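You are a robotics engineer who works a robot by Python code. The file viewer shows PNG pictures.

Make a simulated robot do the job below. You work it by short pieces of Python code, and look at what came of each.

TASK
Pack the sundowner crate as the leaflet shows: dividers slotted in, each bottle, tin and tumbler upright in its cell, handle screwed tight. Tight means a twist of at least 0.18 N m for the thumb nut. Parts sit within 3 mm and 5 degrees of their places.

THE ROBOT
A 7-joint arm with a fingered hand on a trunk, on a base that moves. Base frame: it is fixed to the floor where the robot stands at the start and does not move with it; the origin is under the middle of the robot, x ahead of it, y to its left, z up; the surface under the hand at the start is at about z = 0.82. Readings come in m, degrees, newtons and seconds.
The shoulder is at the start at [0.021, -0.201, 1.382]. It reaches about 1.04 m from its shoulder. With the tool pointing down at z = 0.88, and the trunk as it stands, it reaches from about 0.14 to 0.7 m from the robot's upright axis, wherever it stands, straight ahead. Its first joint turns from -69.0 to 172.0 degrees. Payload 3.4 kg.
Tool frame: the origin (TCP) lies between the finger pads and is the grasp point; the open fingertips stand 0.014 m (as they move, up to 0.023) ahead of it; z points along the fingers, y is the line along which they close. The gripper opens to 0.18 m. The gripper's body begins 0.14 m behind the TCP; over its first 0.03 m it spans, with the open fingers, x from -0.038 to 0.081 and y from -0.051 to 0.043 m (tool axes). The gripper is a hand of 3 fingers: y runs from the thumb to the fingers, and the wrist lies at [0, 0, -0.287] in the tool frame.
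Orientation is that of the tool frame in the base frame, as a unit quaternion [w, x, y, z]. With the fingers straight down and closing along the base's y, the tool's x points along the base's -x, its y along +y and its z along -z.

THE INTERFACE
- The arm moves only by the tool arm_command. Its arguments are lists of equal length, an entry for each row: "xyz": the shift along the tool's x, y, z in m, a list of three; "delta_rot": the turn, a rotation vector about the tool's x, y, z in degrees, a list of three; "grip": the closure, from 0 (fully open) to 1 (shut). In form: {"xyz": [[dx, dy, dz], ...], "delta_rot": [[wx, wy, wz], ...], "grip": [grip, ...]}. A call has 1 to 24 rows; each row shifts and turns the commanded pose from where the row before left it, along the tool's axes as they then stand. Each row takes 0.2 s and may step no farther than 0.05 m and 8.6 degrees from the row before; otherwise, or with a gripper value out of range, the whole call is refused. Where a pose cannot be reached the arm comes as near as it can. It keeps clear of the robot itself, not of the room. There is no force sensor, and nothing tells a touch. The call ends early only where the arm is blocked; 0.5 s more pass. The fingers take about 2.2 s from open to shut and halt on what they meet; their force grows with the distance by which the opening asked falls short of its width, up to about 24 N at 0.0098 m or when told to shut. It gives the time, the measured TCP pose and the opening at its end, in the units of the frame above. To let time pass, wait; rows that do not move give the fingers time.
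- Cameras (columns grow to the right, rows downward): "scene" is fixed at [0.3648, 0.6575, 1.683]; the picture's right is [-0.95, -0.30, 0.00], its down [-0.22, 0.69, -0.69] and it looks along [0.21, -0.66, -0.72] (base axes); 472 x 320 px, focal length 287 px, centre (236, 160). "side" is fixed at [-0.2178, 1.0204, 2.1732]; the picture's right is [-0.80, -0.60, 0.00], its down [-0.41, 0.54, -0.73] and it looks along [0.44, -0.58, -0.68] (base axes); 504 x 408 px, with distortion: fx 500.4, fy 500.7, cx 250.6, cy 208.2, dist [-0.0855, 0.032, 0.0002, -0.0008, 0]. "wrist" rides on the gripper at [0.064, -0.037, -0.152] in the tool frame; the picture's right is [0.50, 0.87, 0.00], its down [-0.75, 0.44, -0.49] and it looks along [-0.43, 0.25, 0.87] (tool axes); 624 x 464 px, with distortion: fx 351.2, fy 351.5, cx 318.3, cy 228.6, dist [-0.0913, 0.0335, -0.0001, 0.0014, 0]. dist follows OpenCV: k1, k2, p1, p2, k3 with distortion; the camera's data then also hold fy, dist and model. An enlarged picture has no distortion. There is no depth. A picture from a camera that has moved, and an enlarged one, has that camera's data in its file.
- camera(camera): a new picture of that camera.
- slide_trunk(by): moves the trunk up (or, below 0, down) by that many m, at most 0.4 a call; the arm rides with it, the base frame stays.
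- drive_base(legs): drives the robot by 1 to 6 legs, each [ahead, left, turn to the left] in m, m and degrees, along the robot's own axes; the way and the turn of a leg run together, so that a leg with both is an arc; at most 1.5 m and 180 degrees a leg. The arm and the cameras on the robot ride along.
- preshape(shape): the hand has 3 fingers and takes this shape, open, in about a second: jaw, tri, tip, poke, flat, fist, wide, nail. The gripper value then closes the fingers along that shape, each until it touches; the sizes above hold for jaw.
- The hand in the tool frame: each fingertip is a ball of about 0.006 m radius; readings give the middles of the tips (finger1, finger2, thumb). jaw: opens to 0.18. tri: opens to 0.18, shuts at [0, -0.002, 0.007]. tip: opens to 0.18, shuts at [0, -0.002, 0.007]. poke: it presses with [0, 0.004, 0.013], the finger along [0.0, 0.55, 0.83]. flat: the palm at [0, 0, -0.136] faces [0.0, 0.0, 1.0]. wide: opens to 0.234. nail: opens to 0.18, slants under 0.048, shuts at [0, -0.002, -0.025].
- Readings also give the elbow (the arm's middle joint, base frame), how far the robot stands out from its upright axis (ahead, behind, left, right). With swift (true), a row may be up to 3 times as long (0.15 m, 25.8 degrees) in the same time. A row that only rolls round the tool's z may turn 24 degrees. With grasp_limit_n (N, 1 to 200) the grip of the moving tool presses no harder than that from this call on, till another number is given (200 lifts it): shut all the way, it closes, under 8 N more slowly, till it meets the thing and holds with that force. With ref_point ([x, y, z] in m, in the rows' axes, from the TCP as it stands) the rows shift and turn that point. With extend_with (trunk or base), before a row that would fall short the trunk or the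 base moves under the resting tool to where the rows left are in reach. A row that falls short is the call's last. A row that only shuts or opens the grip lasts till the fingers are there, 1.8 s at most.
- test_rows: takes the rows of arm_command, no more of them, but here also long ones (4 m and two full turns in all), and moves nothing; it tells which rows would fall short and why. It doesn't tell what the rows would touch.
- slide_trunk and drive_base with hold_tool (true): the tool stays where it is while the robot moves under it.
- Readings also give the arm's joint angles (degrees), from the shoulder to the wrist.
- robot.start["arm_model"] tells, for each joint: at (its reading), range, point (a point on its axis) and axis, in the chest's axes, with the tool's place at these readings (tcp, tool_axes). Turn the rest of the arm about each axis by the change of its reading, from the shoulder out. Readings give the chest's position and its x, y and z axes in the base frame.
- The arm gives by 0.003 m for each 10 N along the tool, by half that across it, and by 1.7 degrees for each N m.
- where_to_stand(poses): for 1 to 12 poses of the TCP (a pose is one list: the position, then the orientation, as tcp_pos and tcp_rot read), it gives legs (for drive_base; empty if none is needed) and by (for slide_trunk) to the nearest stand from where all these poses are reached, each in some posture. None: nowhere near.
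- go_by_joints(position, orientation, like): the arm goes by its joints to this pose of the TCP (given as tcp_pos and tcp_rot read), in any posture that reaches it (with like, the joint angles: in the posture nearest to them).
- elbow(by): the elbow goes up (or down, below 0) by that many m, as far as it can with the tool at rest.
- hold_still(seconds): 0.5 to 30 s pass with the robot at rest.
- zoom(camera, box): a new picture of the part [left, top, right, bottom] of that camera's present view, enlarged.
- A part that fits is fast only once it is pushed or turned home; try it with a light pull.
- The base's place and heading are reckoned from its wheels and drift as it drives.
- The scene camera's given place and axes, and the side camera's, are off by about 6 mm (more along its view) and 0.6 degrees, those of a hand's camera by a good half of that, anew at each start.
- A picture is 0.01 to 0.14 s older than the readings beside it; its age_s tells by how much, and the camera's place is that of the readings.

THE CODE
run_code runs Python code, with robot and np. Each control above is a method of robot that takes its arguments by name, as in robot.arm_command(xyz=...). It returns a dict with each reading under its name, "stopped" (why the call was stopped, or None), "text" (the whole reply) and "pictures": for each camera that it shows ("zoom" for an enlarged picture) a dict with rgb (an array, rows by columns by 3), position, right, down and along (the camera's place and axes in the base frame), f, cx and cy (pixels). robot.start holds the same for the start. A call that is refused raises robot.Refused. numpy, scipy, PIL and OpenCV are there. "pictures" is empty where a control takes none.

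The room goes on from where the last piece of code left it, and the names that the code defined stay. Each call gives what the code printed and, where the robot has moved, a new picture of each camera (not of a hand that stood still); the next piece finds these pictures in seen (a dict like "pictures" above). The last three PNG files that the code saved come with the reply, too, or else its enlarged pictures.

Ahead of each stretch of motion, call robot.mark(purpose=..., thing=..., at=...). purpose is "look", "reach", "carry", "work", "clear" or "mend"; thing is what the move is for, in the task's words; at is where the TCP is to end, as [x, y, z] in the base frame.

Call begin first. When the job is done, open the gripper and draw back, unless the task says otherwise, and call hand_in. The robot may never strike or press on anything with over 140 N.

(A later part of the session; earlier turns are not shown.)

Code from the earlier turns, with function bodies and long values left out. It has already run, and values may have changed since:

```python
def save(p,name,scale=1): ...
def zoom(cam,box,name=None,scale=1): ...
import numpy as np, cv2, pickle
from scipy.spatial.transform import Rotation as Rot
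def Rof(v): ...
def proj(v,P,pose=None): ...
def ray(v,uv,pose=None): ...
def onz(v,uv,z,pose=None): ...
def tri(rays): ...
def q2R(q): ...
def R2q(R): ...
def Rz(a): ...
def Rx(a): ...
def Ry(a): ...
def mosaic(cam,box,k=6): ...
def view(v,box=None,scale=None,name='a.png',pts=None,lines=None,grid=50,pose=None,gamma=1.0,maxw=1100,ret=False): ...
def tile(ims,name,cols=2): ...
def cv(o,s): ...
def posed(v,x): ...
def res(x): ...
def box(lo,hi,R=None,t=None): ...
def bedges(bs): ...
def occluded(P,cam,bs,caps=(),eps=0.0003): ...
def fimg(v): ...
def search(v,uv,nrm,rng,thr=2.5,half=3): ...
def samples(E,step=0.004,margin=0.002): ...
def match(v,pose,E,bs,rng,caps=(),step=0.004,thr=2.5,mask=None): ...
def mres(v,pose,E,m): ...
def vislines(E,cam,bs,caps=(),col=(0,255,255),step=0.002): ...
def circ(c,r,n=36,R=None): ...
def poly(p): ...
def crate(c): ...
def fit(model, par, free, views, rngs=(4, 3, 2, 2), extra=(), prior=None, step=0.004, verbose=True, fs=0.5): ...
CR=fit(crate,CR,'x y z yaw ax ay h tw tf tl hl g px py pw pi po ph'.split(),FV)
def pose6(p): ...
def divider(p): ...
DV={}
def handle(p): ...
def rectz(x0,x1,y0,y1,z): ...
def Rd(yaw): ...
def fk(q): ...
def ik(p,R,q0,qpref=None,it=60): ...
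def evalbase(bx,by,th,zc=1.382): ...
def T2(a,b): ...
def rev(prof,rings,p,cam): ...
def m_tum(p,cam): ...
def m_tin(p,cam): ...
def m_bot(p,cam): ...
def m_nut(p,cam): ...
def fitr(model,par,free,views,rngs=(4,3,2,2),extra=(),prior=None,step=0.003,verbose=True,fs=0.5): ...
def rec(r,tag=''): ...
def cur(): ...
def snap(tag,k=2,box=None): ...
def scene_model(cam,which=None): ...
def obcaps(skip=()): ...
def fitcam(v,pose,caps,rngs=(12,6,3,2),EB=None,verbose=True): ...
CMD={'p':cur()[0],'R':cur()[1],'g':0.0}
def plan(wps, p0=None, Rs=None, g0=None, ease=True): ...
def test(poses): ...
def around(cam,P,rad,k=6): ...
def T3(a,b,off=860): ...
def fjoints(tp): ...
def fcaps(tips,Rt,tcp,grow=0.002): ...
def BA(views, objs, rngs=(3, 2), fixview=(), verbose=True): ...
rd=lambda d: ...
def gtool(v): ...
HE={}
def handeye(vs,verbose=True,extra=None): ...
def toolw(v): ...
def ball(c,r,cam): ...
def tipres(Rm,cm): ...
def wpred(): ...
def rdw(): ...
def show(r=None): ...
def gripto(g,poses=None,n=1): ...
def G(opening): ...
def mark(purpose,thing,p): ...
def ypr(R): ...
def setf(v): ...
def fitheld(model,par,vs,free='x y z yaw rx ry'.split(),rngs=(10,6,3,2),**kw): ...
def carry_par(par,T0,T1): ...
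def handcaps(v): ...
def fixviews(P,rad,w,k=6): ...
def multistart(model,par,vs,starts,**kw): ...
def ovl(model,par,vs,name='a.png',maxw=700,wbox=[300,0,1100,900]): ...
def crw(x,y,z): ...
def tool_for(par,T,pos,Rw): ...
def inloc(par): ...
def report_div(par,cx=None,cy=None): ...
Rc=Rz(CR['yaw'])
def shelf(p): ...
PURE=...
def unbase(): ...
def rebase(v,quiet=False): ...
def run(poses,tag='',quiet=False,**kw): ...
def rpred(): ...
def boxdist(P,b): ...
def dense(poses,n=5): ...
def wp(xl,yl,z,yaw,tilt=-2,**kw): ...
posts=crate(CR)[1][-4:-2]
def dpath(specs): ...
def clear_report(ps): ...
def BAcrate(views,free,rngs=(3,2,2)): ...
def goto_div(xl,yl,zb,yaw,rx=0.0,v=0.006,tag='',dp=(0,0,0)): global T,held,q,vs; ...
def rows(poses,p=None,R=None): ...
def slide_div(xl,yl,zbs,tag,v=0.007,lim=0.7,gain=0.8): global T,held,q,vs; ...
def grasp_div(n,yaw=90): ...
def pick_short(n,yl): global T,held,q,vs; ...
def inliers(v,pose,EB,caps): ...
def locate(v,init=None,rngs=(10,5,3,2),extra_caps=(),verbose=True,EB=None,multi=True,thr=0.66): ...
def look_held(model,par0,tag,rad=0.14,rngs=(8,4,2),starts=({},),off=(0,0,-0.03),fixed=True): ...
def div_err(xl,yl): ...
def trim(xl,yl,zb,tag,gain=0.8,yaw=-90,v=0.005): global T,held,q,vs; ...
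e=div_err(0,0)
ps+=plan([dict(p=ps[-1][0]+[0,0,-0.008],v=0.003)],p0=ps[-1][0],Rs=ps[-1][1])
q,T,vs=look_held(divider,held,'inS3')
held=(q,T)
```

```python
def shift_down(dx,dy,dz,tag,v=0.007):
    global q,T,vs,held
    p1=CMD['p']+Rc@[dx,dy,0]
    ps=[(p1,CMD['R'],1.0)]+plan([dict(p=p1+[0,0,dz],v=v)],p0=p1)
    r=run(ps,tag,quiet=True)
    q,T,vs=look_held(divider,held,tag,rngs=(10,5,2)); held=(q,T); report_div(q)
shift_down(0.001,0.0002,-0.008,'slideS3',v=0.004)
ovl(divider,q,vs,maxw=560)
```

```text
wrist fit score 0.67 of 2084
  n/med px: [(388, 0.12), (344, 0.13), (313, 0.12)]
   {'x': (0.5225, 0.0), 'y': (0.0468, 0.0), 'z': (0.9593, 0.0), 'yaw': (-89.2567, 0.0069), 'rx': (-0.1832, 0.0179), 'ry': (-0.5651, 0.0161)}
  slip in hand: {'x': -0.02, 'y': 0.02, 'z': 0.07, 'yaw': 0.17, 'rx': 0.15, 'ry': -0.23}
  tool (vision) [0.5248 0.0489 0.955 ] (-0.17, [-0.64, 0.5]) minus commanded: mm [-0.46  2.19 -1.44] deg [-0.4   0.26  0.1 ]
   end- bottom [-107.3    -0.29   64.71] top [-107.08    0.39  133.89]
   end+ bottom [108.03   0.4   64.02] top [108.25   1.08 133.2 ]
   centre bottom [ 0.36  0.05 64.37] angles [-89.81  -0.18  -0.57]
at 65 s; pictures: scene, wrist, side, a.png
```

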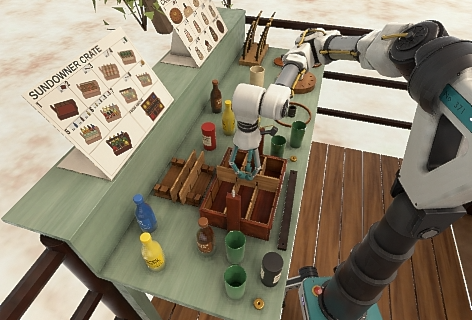

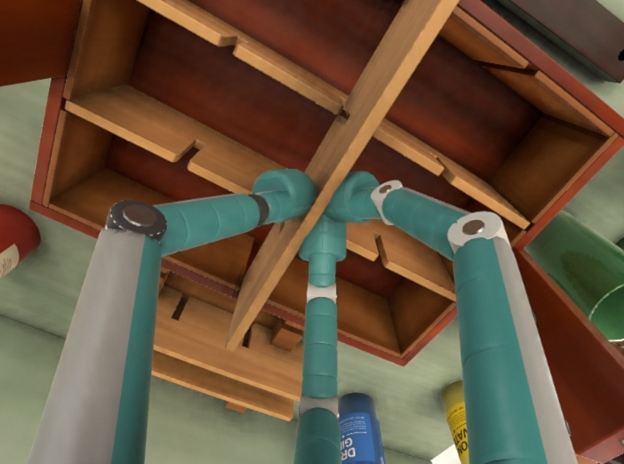

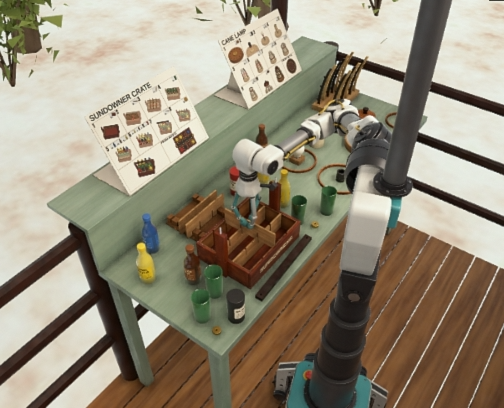

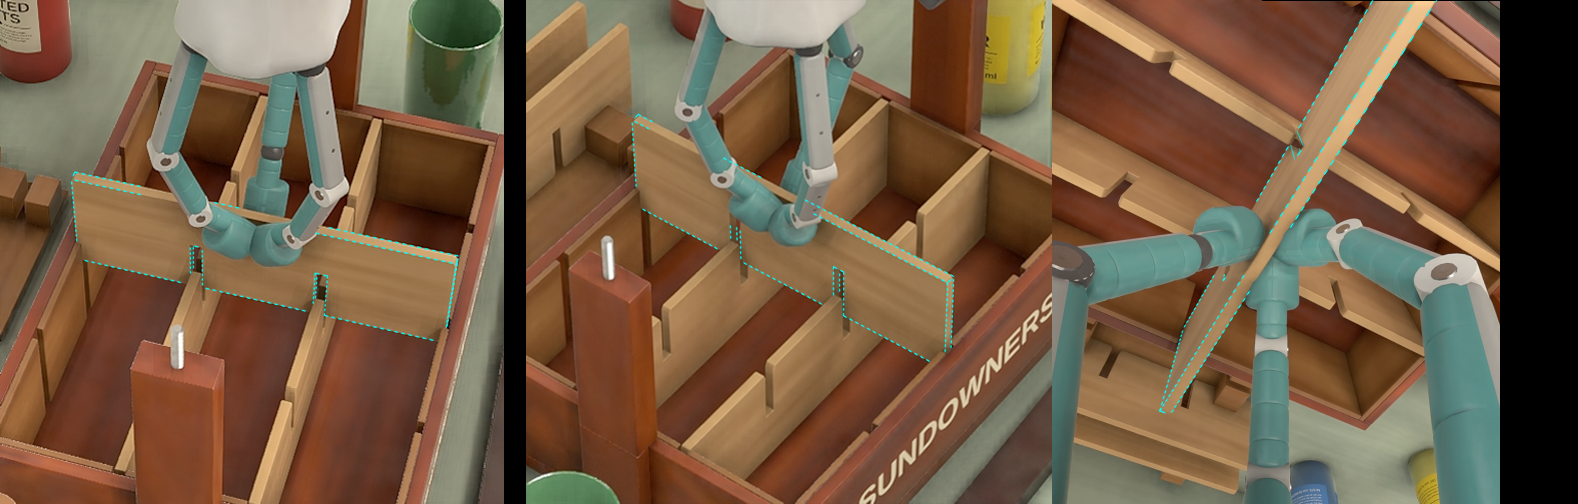

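```python
def slide_div(xl,yl,zbs,tag,v=0.007,lim=0.7,gain=0.6):
    global q,T,vs,held
    for zb in zbs:
        R,t=inloc(held[0]); b=R@[0,0,-held[0]['H']]+t; g=R@[0,0,-held[0]['H']*0.7]+t
        d=np.array([gain*(xl-g[0]),gain*(yl-g[1]),zb-b[2]])
        if np.abs(d[:2]).max()>0.0004: shift_down(d[0],d[1],d[2],tag,v)
        else:
            r=run(plan([dict(p=CMD['p']+Rc@d,v=v)]),tag,quiet=True)
            q,T,vs=look_held(divider,held,tag,rngs=(10,5,2)); held=(q,T); report_div(q)
        R,t=inloc(q); b=R@[0,0,-q['H']]+t
        if abs(q['rx'])>lim or b[2]>max(zb,0.010)+0.002 or vs[2]['score']<0.5: print('CHECK'); break
    ovl(divider,q,vs,maxw=560)
slide_div(0,0,[0.047,0.034],'slideS3')
```

```text
wrist fit score 0.62 of 2003
  n/med px: [(328, 0.11), (278, 0.12), (316, 0.13)]
   {'x': (0.5231, 0.0), 'y': (0.0466, 0.0), 'z': (0.9421, 0.0), 'yaw': (-89.2698, 0.007), 'rx': (-0.5541, 0.0183), 'ry': (-0.449, 0.0164)}
  slip in hand: {'x': 0.14, 'y': -0.02, 'z': 0.05, 'yaw': -0.02, 'rx': -0.33, 'ry': 0.07}
  tool (vision) [0.5253 0.0486 0.9377] (-0.16, [-0.68, 0.55]) minus commanded: mm [ 0.29  2.14 -1.33] deg [-0.35  0.3   0.11]
   end- bottom [-107.12   -0.37   48.2 ] top [-106.45    0.17  117.38]
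   end+ bottom [108.2    0.27  46.12] top [108.87   0.82 115.3 ]
   centre bottom [ 0.54 -0.05 47.16] angles [-89.83  -0.55  -0.45]
  wrist fit score 0.66 of 1943
  n/med px: [(290, 0.11), (239, 0.1), (293, 0.11)]
   {'x': (0.522, 0.0), 'y': (0.0456, 0.0), 'z': (0.9294, 0.0), 'yaw': (-89.4754, 0.0068), 'rx': (-0.4148, 0.0187), 'ry': (-0.0371, 0.0161)}
  slip in hand: {'x': -0.33, 'y': 0.04, 'z': -0.07, 'yaw': -0.22, 'rx': 0.09, 'ry': 0.35}
  tool (vision) [0.5245 0.0476 0.9251] (-0.14, [-0.64, 0.62]) minus commanded: mm [-0.04  1.22 -0.77] deg [-0.28  0.25  0.12]
   end- bottom [-108.06   -0.43   35.26] top [-107.56   -0.38  104.44]
   end+ bottom [107.26  -0.55  33.7 ] top [107.77  -0.51 102.89]
   centre bottom [-0.4  -0.49 34.48] angles [-90.03  -0.41  -0.04]
at 67 s; pictures: scene, wrist, side, a.png
```

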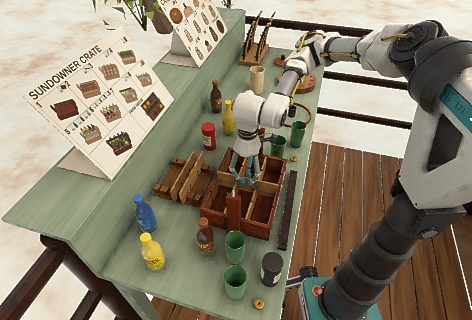

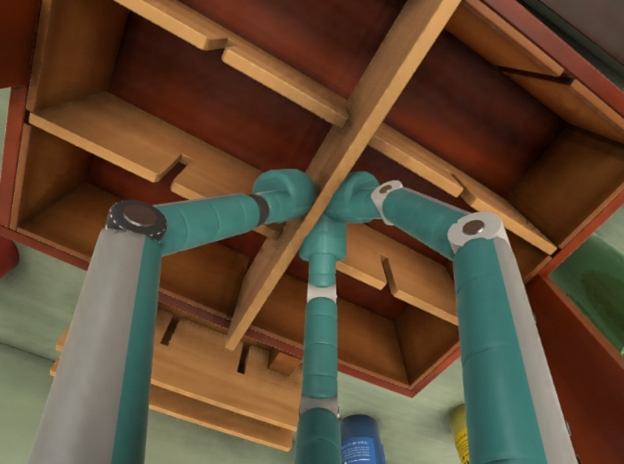

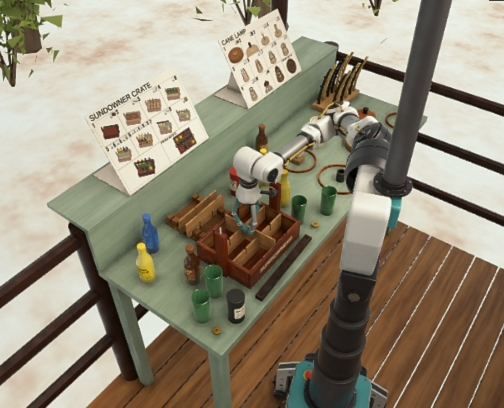

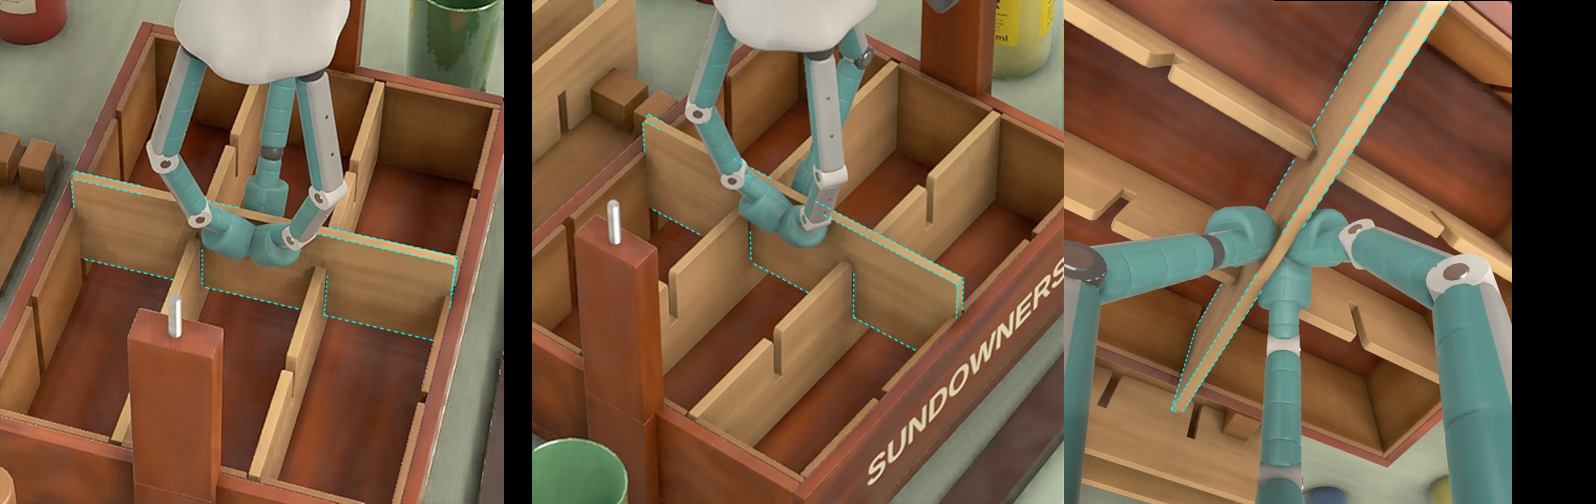

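```python
slide_div(0,0,[0.0092],'homeS3')
```

```text
wrist fit score 0.55 of 1580
  n/med px: [(246, 0.07), (190, 0.09), (281, 0.14)]
   {'x': (0.5226, 0.0001), 'y': (0.0467, 0.0), 'z': (0.905, 0.0), 'yaw': (-89.4944, 0.0076), 'rx': (-0.0453, 0.0195), 'ry': (-0.4088, 0.0182)}
  slip in hand: {'x': 0.48, 'y': 0.04, 'z': 0.38, 'yaw': 0.05, 'rx': -0.05, 'ry': -0.42}
  tool (vision) [0.5246 0.0487 0.9003] (-0.2, [-0.22, 0.67]) minus commanded: mm [-0.11  2.   -0.32] deg [-0.23 -0.17  0.06]
   end- bottom [-107.1     0.26   10.11] top [-107.04    0.75   79.3 ]
   end+ bottom [108.23   0.06   9.94] top [108.29   0.55  79.13]
   centre bottom [ 0.57  0.16 10.03] angles [-90.05  -0.05  -0.41]
at 69 s; pictures: scene, wrist, side, a.png
```

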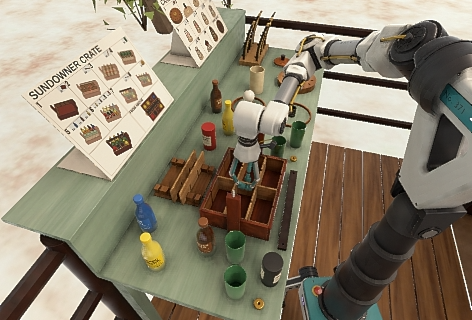

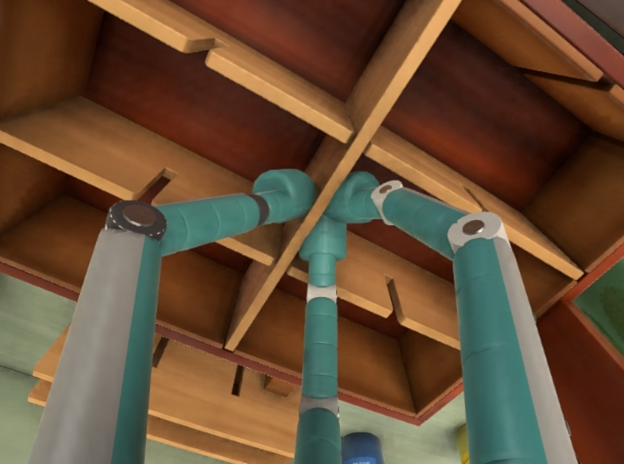

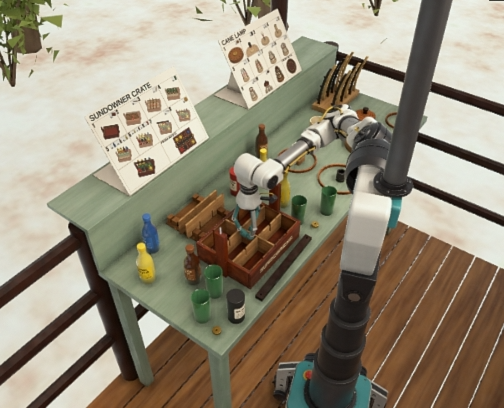

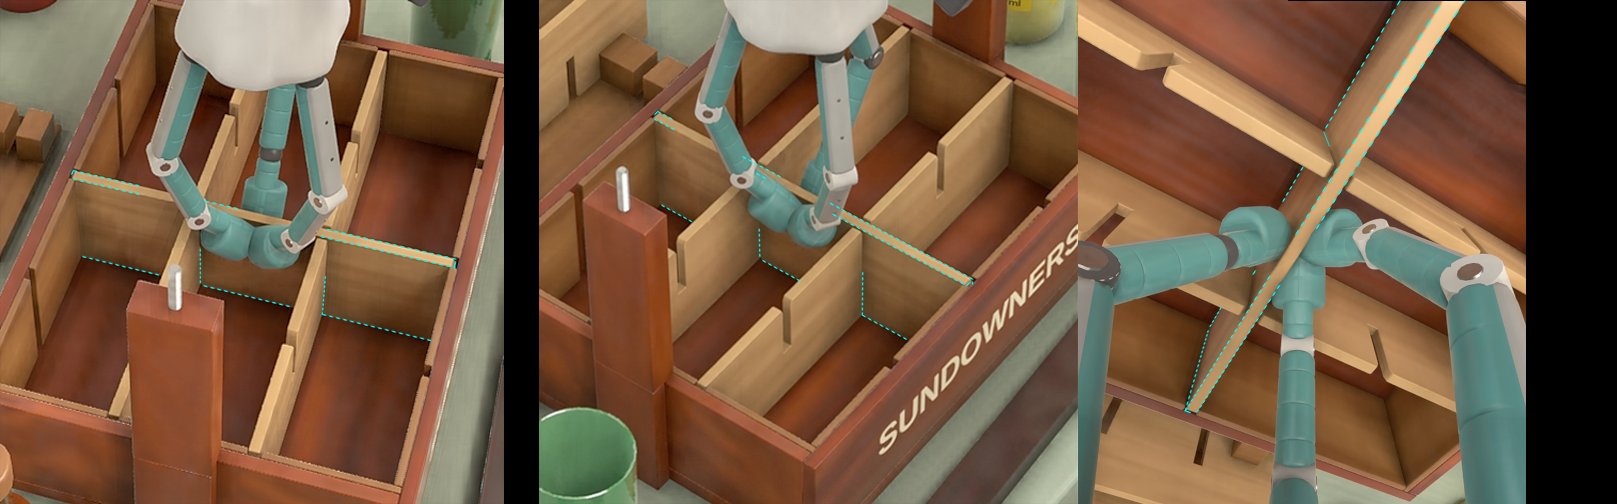

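```python
def refit_crate(w=None,names=None):
    vv=fixviews(crw(0,0,0.06),0.19,w)
    oth=[b for n in DV if not DV[n].get('held') for b in divider(DV[n])[1]]
    c2=fit(crate,CR,'x y yaw'.split(),[(v,v['pose'],v['caps']) for v in vv],extra=oth,verbose=False)
    print('  crate moved mm/deg',round((c2['x']-CR['x'])*1000,2),round((c2['y']-CR['y'])*1000,2),round(c2['yaw']-CR['yaw'],3))
    if max(abs(c2['x']-CR['x']),abs(c2['y']-CR['y']))>0.0004 or abs(c2['yaw']-CR['yaw'])>0.1: print('  CRATE UPDATED'); CR.update(c2)
    for n in (names or []):
        DV[n]['held']=True; q4=fitheld(divider,DV[n],vv,free='x y yaw ry'.split(),rngs=(3,2),verbose=False); DV[n]={**q4,'held':False}
        R,t=inloc(q4); print('  ',n,(t*1000).round(2),Rot.from_matrix(R).as_euler('ZXY',degrees=True).round(2))
    return vv
def next_short(prev,n,inc):
    DV[prev]={**q,'held':False}
    p0=CMD['p'].copy(); mark('clear','short divider',p0+[0,0,0.04])
    r=run(gripto(G(0.0215)),'rel'+prev,quiet=True); unbase(); p0=CMD['p'].copy()
    pg,Rg=grasp_div(n); mark('reach','short divider',pg)
    ps=plan([dict(p=p0+[0.0,0,0.035],v=0.03,b=0.012),dict(p=p0+[0.06,0.35*(pg[1]-p0[1]),0.055],R=Rd(15),b=0.025),dict(p=pg+[-0.02,0,0.055],R=Rg,b=0.025),dict(p=pg+[0,0,0.026],v=0.025)])
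    r=run(ps,'above'+n)
    w=snap('above'+n,2); w['pose']=rpred(); setf(w); vv=refit_crate(w,inc)
    locate(w,thr=0.6); rebase(w); view(vv[1],name='a.png',gamma=0.7,grid=0,maxw=600)
next_short('S3','S2',['L1','L2','S3'])
```

```text
t 73.4 tcp(world) [0.7246 0.0493 0.9209] yaw/tilt (90.91, [0.16, -0.15]) open 0.0211 stopped None
  q [57.7, 50.8, -71.1, 95.0, 69.1, -85.0, -119.1] tips [[0.0142, 0.0093, 0.0076], [-0.0145, 0.0089, 0.008], [0.0005, -0.0164, 0.0068]] chest z 1.383
  rows 15 read-commanded mm [ 0.8   1.44 -1.98] deg [-0.15 -0.16  0.31]
  crate moved mm/deg 0.0 -0.1 -0.013
   L1 [-35.69   0.65  79.03] [180.    -0.06  -0.07]
   L2 [36.4   0.47 78.72] [0.   0.13 0.16]
   S3 [ 0.83  0.14 79.21] [-90.07  -0.05  -0.08]
  wrist fit score 0.62 of 1182
  tool (vision) [0.7229 0.0511 0.9198] (90.88, [-0.08, -0.32]) minus commanded: mm [-0.83  3.24 -3.08] deg [-0.32  0.08  0.28]
at 73 s; pictures: scene, wrist, side, a.png
```

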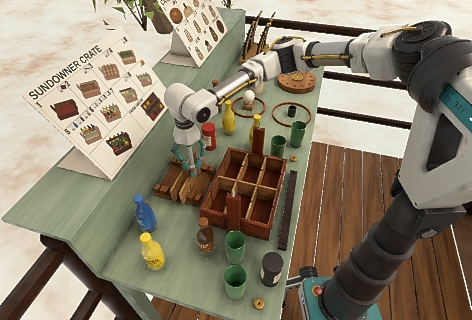

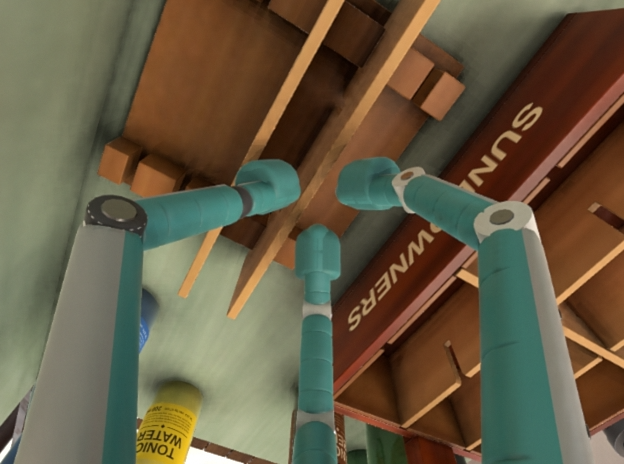

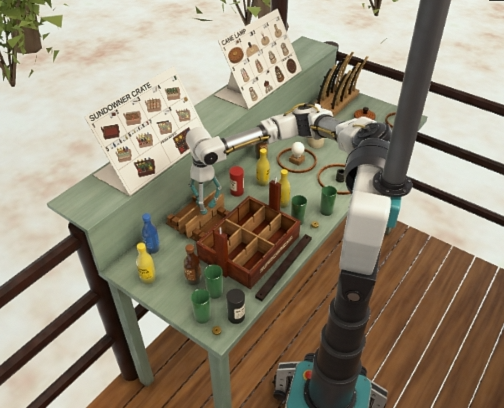

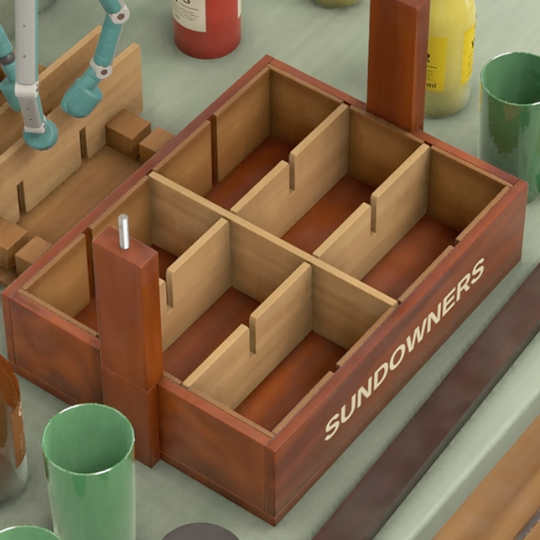

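```python
PURE['p']=PURE['p']+np.array([-0.4,1.9,-1.3])/1000; PURE['R']=Rot.from_rotvec(np.radians([-0.2,0.05,0.05])).as_matrix()@PURE['R']
def pick_short(n,yl):
    global q,T,vs,held
    pg,Rg=grasp_div(n)
    ps=plan([dict(p=pg+[0,0,0.012],R=Rg,v=0.012,b=0.003),dict(p=pg,v=0.008)]); ps+=gripto(1.0,ps)
    r=run(ps,'close'+n)
    assert max(abs(t[0]) for t in r['fingertips'])<0.012 and r['fingertips'][2][1]<-0.006, 'grip?'
    DV[n]['held']=True; par=dict(DV[n]); par['x']=pg[0]+0.002; par['z']-=0.001; held=(par,(pg,Rg))
    pT,RT=tool_for(*held,crw(0,yl,CR['h']+0.0688+0.011),Rz(CR['yaw']-90))
    mark('carry','short divider',pT-[0,0,0.08])
    ps=plan([dict(p=pg+[-0.0005,0,0.008],v=0.008,b=0.002),dict(p=pg+[-0.0005,0,0.033],v=0.014,b=0.005),dict(p=pg+[-0.0005,0,0.092],v=0.035,b=0.012),dict(p=pT+[0.004,0,0.010],R=RT,b=0.004),dict(p=pT,v=0.008)])
    clear=[]
    for p,R,g in dense(ps,2):
        Rq,t=pose6(carry_par(*held,(p,R))); P=t+np.array([[0,s*0.1076,z] for s in np.linspace(-1,1,9) for z in(0,-0.069)])@Rq.T
        clear.append(min(boxdist(P,b).min() for b in posts))
    print('post clearance',min(clear),len(ps)); assert min(clear)>0.015
    r=run(ps,'hover'+n)
    q,T,vs=look_held(divider,held,'hover'+n,starts=[{'ry':a} for a in(-2,0,2)],rad=0.13); held=(q,T)
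    report_div(q); ovl(divider,q,vs,maxw=560)
pick_short('S2',0.0719)
```

```text
t 75.7 tcp(world) [0.7277 0.0451 0.8994] yaw/tilt (90.27, [0.08, -0.07]) open 0.0056 stopped None
  q [56.1, 50.1, -71.6, 93.0, 67.9, -82.8, -119.5] tips [[0.0041, 0.0042, 0.0062], [-0.0037, 0.0047, 0.007], [0.0002, -0.0083, 0.0066]] chest z 1.383
  rows 5 read-commanded mm [ 3.43 -1.43  0.75] deg [-0.19 -0.05 -0.11]
post clearance 0.07350204127753433 18
t 79.8 tcp(world) [0.5206 0.1198 0.9828] yaw/tilt (0.42, [0.11, 0.24]) open 0.0056 stopped None
  q [49.2, 53.8, -65.2, 134.1, 66.4, -98.7, 2.7] tips [[0.0046, 0.0054, 0.0064], [-0.0028, 0.0053, 0.0061], [0.0001, -0.0077, 0.0067]] chest z 1.3807
  rows 18 read-commanded mm [-0.98  1.14 -0.68] deg [-0.04 -0.19  0.09]
  wrist fit score 0.72 of 1681
  n/med px: [(385, 0.33), (373, 0.23), (318, 0.18)]
   {'x': (0.5208, 0.0), 'y': (0.1175, 0.0), 'z': (0.9866, 0.0), 'yaw': (-88.3066, 0.0075), 'rx': (-0.1193, 0.0208), 'ry': (-0.3735, 0.021)}
  slip in hand: {'x': 0.42, 'y': -0.25, 'z': 0.65, 'yaw': 1.22, 'rx': -0.16, 'ry': -0.51}
  tool (vision) [0.5203 0.1198 0.9829] (0.48, [-0.07, 0.29]) minus commanded: mm [-1.33  1.1  -0.53] deg [ 0.02 -0.01  0.15]
   end- bottom [-108.18   68.83   92.14] top [-108.05   69.28  161.02]
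   end+ bottom [106.97  73.09  91.69] top [107.1   73.54 160.57]
   centre bottom [-0.61 70.96 91.91] angles [-88.86  -0.12  -0.37]
at 80 s; pictures: scene, wrist, side, a.png
```

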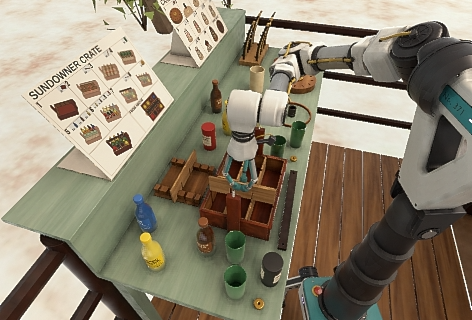

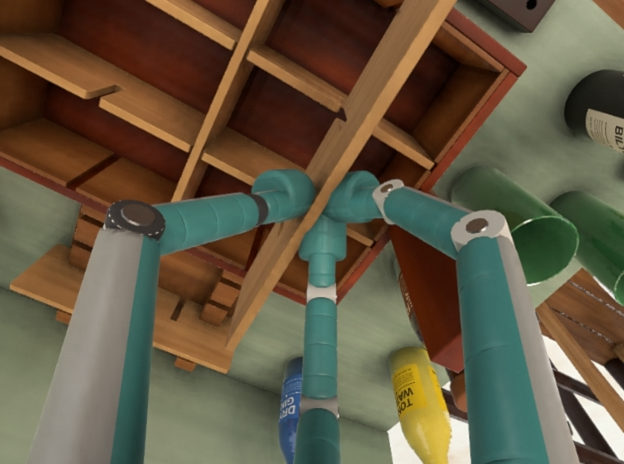

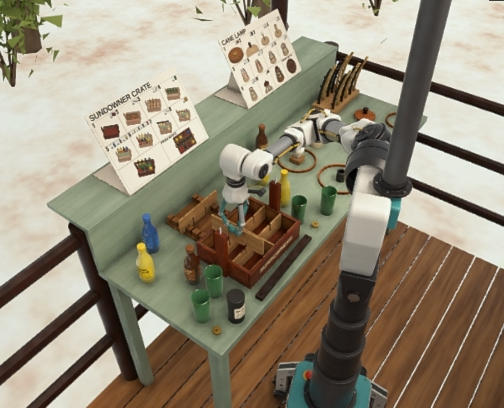

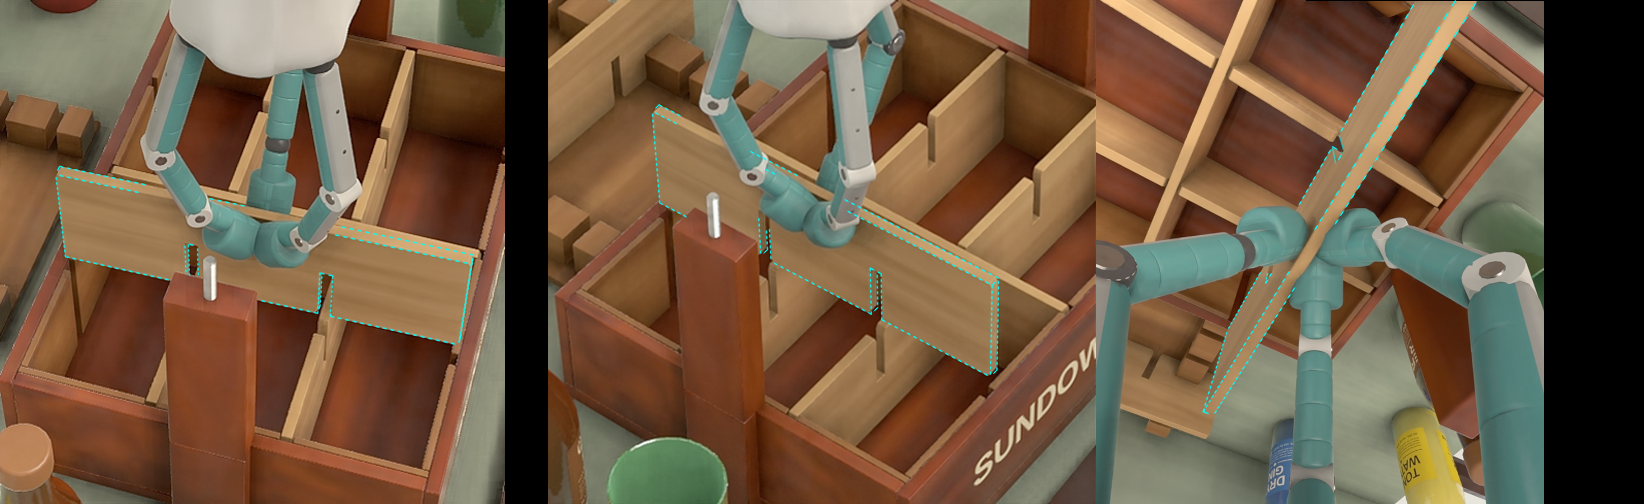

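```python
def trim(xl,yl,zb,tag,gain=1.0,yaw=-90,v=0.005,frac=0.3):
    global q,T,vs,held
    R,t=inloc(held[0]); H=held[0]['H']; b=R@[0,0,-H]+t
    dy=(yaw-Rot.from_matrix(R).as_euler('ZXY',degrees=True)[0]+180)%360-180
    d=np.array([gain*(xl-b[0]),gain*(yl-b[1]),zb-b[2]])
    p1=CMD['p']+Rc@(d*[1,1,frac]); R1=Rz(dy*gain)@CMD['R']
    ps=[(p1,R1,1.0)]+plan([dict(p=CMD['p']+Rc@d,R=R1,v=v)],p0=p1,Rs=R1)
    r=run(ps,tag,quiet=True)
    q,T,vs=look_held(divider,held,tag); held=(q,T); report_div(q); print('  err',np.array(div_err(xl,yl))*1000)
for n in('S1','S2'): DV[n].update(L=0.2153,H=0.0691,T=0.0059,g=0.007,sd=0.0353,p=0.0719)
held=({**held[0],'L':0.2153,'H':0.0691,'T':0.0059,'g':0.007,'sd':0.0353,'p':0.0719},held[1])
trim(0,0.0719,0.0810,'rimS2'); ovl(divider,q,vs,maxw=560)
qa=fitheld(divider,q,vs[:2],rngs=(3,2)); report_div(qa)
```

```text
wrist fit score 0.72 of 1622
  n/med px: [(366, 0.12), (362, 0.14), (318, 0.21)]
   {'x': (0.5217, 0.0), 'y': (0.1176, 0.0), 'z': (0.9759, 0.0), 'yaw': (-89.4009, 0.0083), 'rx': (-0.2663, 0.0197), 'ry': (-0.33, 0.0173)}
  slip in hand: {'x': -0.17, 'y': 0.01, 'z': 0.05, 'yaw': 0.02, 'rx': -0.01, 'ry': 0.02}
  tool (vision) [0.5215 0.1199 0.9722] (-0.64, [-0.2, 0.32]) minus commanded: mm [-0.76  0.28 -0.55] deg [0.04 0.13 0.16]
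   end- bottom [-107.49   71.05   81.53] top [-107.17   71.45  150.63]
   end+ bottom [107.81  71.21  80.53] top [108.13  71.61 149.63]
   centre bottom [ 0.16 71.13 81.03] angles [-89.96  -0.27  -0.33]
  err [0.8463 0.1607]
  n/med px: [(372, 0.1), (360, 0.12)]
   {'x': (0.5216, 0.0001), 'y': (0.118, 0.0001), 'z': (0.9764, 0.0001), 'yaw': (-89.5085, 0.0265), 'rx': (-0.4045, 0.0386), 'ry': (-0.319, 0.0338)}
   end- bottom [-107.73   71.66   82.33] top [-107.24   72.04  151.43]
   end+ bottom [107.57  71.4   80.81] top [108.05  71.79 149.91]
   centre bottom [-0.08 71.53 81.57] angles [-90.07  -0.4   -0.32]
at 81 s; pictures: scene, wrist, side, a.png
```

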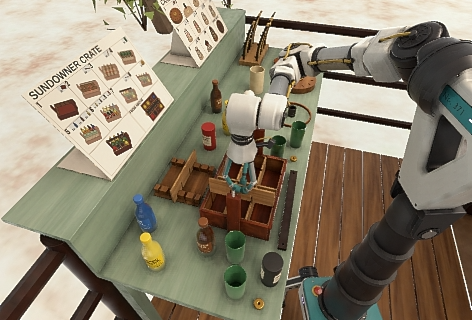

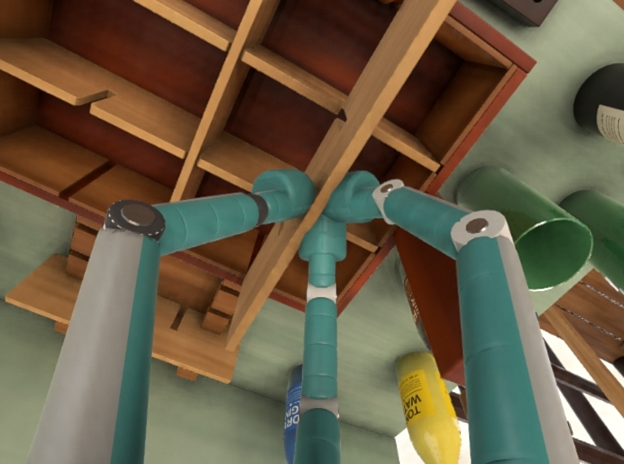

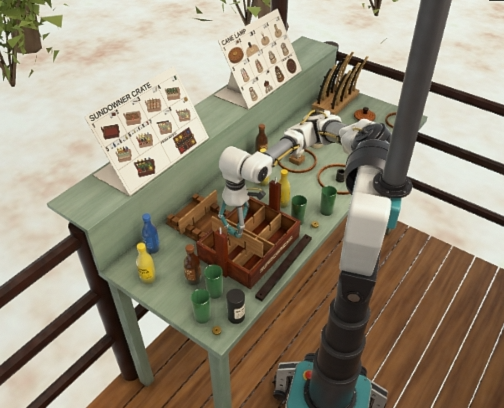

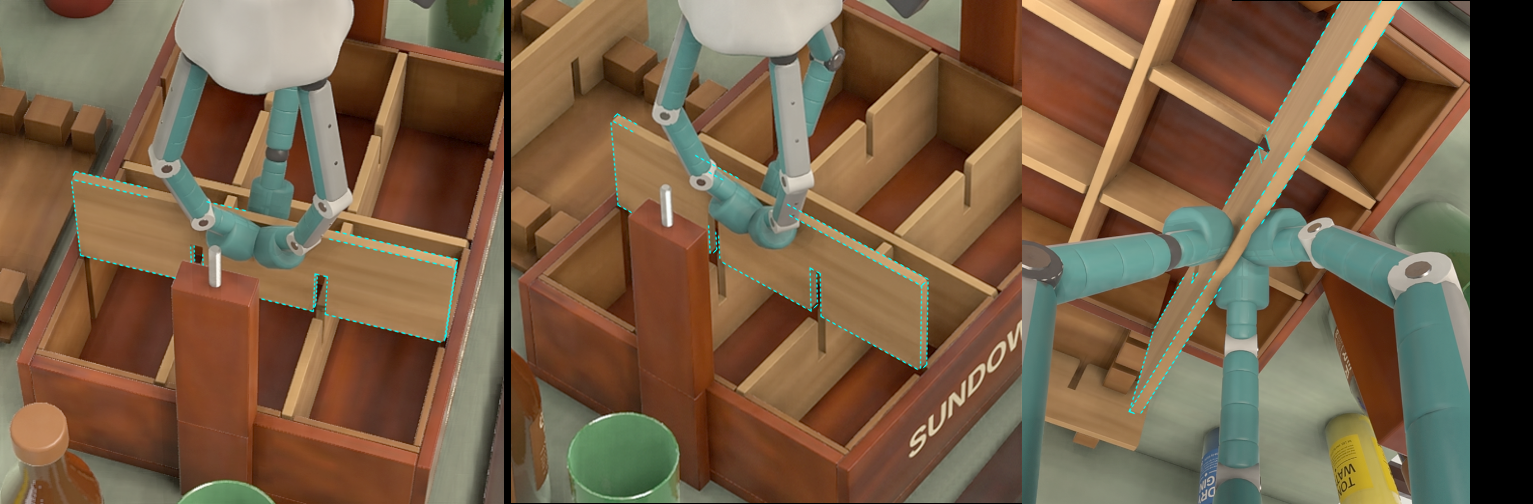

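```python
mark('work','short divider',crw(0,0.075,0.075))
shift_down(0,0.0007,-0.011,'inS2',v=0.004); ovl(divider,q,vs,maxw=560)
```

```text
wrist fit score 0.71 of 1564
  n/med px: [(339, 0.11), (335, 0.1), (325, 0.18)]
   {'x': (0.5221, 0.0), 'y': (0.1178, 0.0), 'z': (0.9646, 0.0), 'yaw': (-89.4614, 0.0079), 'rx': (-0.3018, 0.0197), 'ry': (-0.2285, 0.017)}
  slip in hand: {'x': -0.0, 'y': 0.01, 'z': -0.07, 'yaw': -0.05, 'rx': -0.06, 'ry': 0.03}
  tool (vision) [0.5218 0.1201 0.961 ] (-0.65, [-0.17, 0.39]) minus commanded: mm [-0.39 -0.25 -0.73] deg [0.11 0.1  0.15]
   end- bottom [-107.17   71.46   70.35] top [-106.8    71.74  139.45]
   end+ bottom [108.13  71.39  69.22] top [108.49  71.66 138.31]
   centre bottom [ 0.48 71.43 69.78] angles [-90.02  -0.3   -0.23]
at 82 s; pictures: scene, wrist, side, a.png
```

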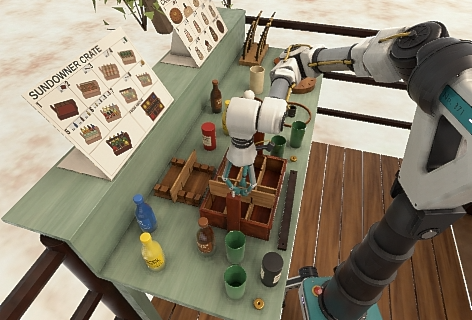

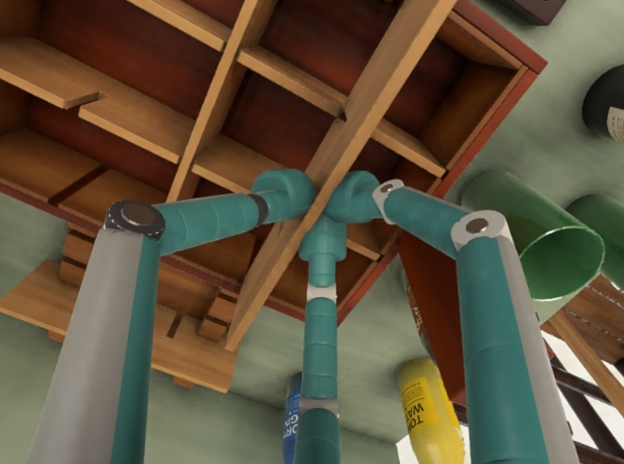

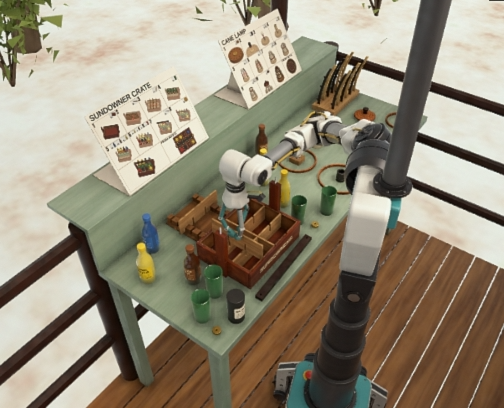

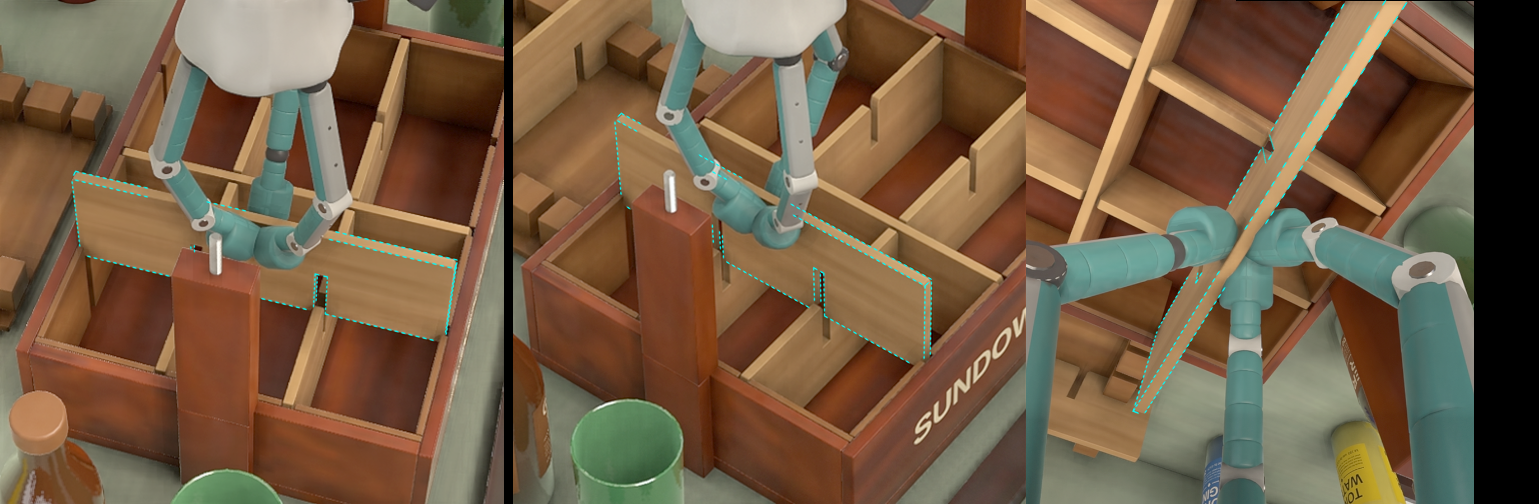

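```python
slide_div(0.0003,0.0721,[0.050,0.032,0.0092],'slideS2')
```

```text
wrist fit score 0.72 of 1459
  n/med px: [(294, 0.08), (272, 0.13), (312, 0.17)]
   {'x': (0.5223, 0.0), 'y': (0.1187, 0.0), 'z': (0.9457, 0.0), 'yaw': (-89.4177, 0.008), 'rx': (-0.2856, 0.0205), 'ry': (-0.3265, 0.0172)}
  slip in hand: {'x': 0.03, 'y': 0.02, 'z': 0.03, 'yaw': 0.03, 'rx': 0.04, 'ry': -0.07}
  tool (vision) [0.522 0.121 0.942] (-0.64, [-0.19, 0.36]) minus commanded: mm [-0.02  0.29  0.05] deg [0.08 0.12 0.16]
   end- bottom [-106.91   72.18   51.34] top [-106.56   72.57  120.44]
   end+ bottom [108.39  72.27  50.27] top [108.73  72.66 119.37]
   centre bottom [ 0.74 72.22 50.8 ] angles [-89.98  -0.29  -0.33]
  wrist fit score 0.71 of 1384
  n/med px: [(256, 0.1), (226, 0.12), (290, 0.14)]
   {'x': (0.5217, 0.0), 'y': (0.1183, 0.0), 'z': (0.9265, 0.0), 'yaw': (-89.3076, 0.0079), 'rx': (-0.3227, 0.0202), 'ry': (-0.3016, 0.0176)}
  slip in hand: {'x': -0.25, 'y': -0.01, 'z': 0.06, 'yaw': 0.11, 'rx': -0.01, 'ry': 0.01}
  tool (vision) [0.5217 0.1205 0.9228] (-0.64, [-0.22, 0.37]) minus commanded: mm [-0.02 -0.01 -0.34] deg [0.1  0.15 0.16]
   end- bottom [-107.53   71.55   32.27] top [-107.14   71.91  101.37]
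   end+ bottom [107.77  72.05  31.06] top [108.16  72.42 100.16]
   centre bottom [ 0.12 71.8  31.67] angles [-89.87  -0.32  -0.3 ]
  wrist fit score 0.68 of 1265
  n/med px: [(195, 0.06), (165, 0.14), (277, 0.13)]
   {'x': (0.5217, 0.0001), 'y': (0.1186, 0.0), 'z': (0.9049, 0.0), 'yaw': (-89.4604, 0.0077), 'rx': (0.0244, 0.0209), 'ry': (-0.1838, 0.0185)}
  slip in hand: {'x': 0.01, 'y': -0.1, 'z': 0.24, 'yaw': -0.13, 'rx': 0.29, 'ry': 0.09}
  tool (vision) [0.5217 0.1209 0.9009] (-0.66, [-0.17, 0.4]) minus commanded: mm [-0.06  0.28  0.23] deg [0.13 0.1  0.14]
   end- bottom [-107.11   72.28    9.96] top [-107.14   72.5    79.06]
   end+ bottom [108.19  72.21  10.05] top [108.16  72.43  79.15]
   centre bottom [ 0.54 72.24 10.  ] angles [-90.02   0.02  -0.18]
at 86 s; pictures: scene, wrist, side, a.png
```

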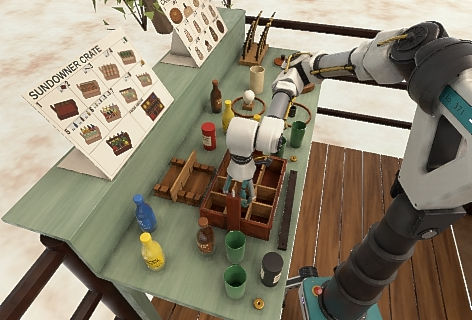

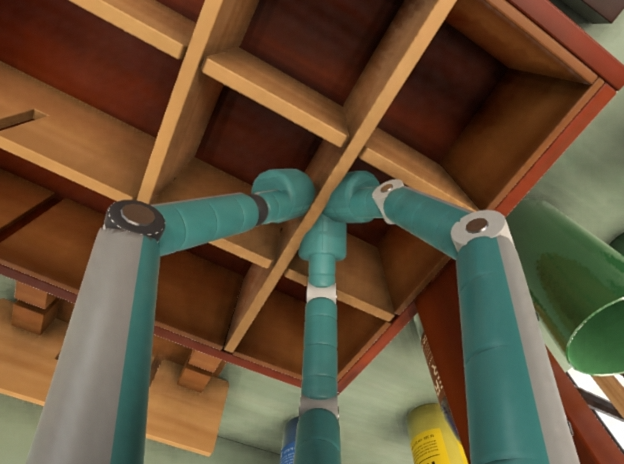

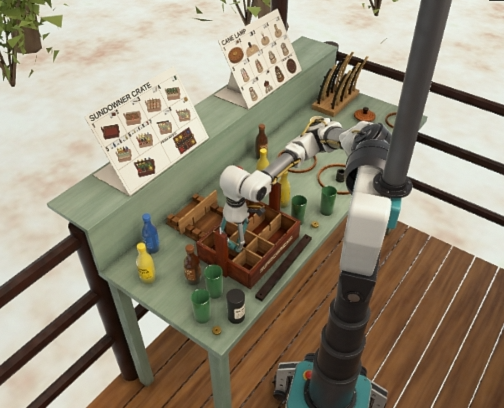

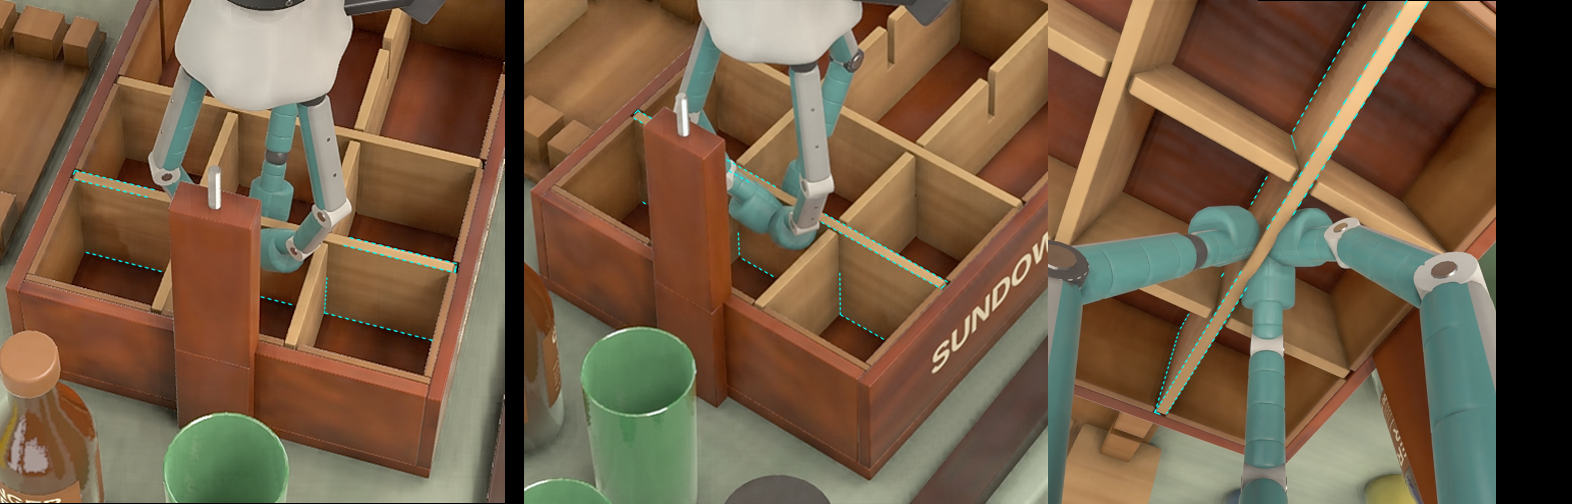

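```python
next_short('S2','S1',['L1','L2','S3','S2'])
assert abs(CMD['p']-PURE['p']).max()<0.005
```

```text
t 90.5 tcp(world) [0.7579 0.0468 0.9214] yaw/tilt (90.43, [-0.08, -0.07]) open 0.0209 stopped None
  q [60.6, 47.8, -72.1, 87.0, 70.6, -84.6, -123.5] tips [[0.0154, 0.0089, 0.0065], [-0.0148, 0.0086, 0.0073], [0.0, -0.0166, 0.0075]] chest z 1.3838
  rows 15 read-commanded mm [ 0.12 -1.61 -1.43] deg [-0.07  0.08 -0.19]
  crate moved mm/deg -0.02 -0.11 -0.007
   L1 [-35.68   0.7   79.03] [179.99  -0.06  -0.07]
   L2 [36.42  0.44 78.72] [0.01 0.13 0.16]
   S3 [ 0.82  0.14 79.21] [-90.06  -0.05  -0.08]
   S2 [ 0.84 72.19 79.1 ] [-90.03   0.02  -0.04]
  wrist fit score 0.66 of 853
  tool (vision) [0.7556 0.0489 0.9216] (90.42, [-0.21, -0.17]) minus commanded: mm [-2.11  0.51 -1.23] deg [-0.17  0.21 -0.2 ]
at 91 s; pictures: scene, wrist, side, a.png
```

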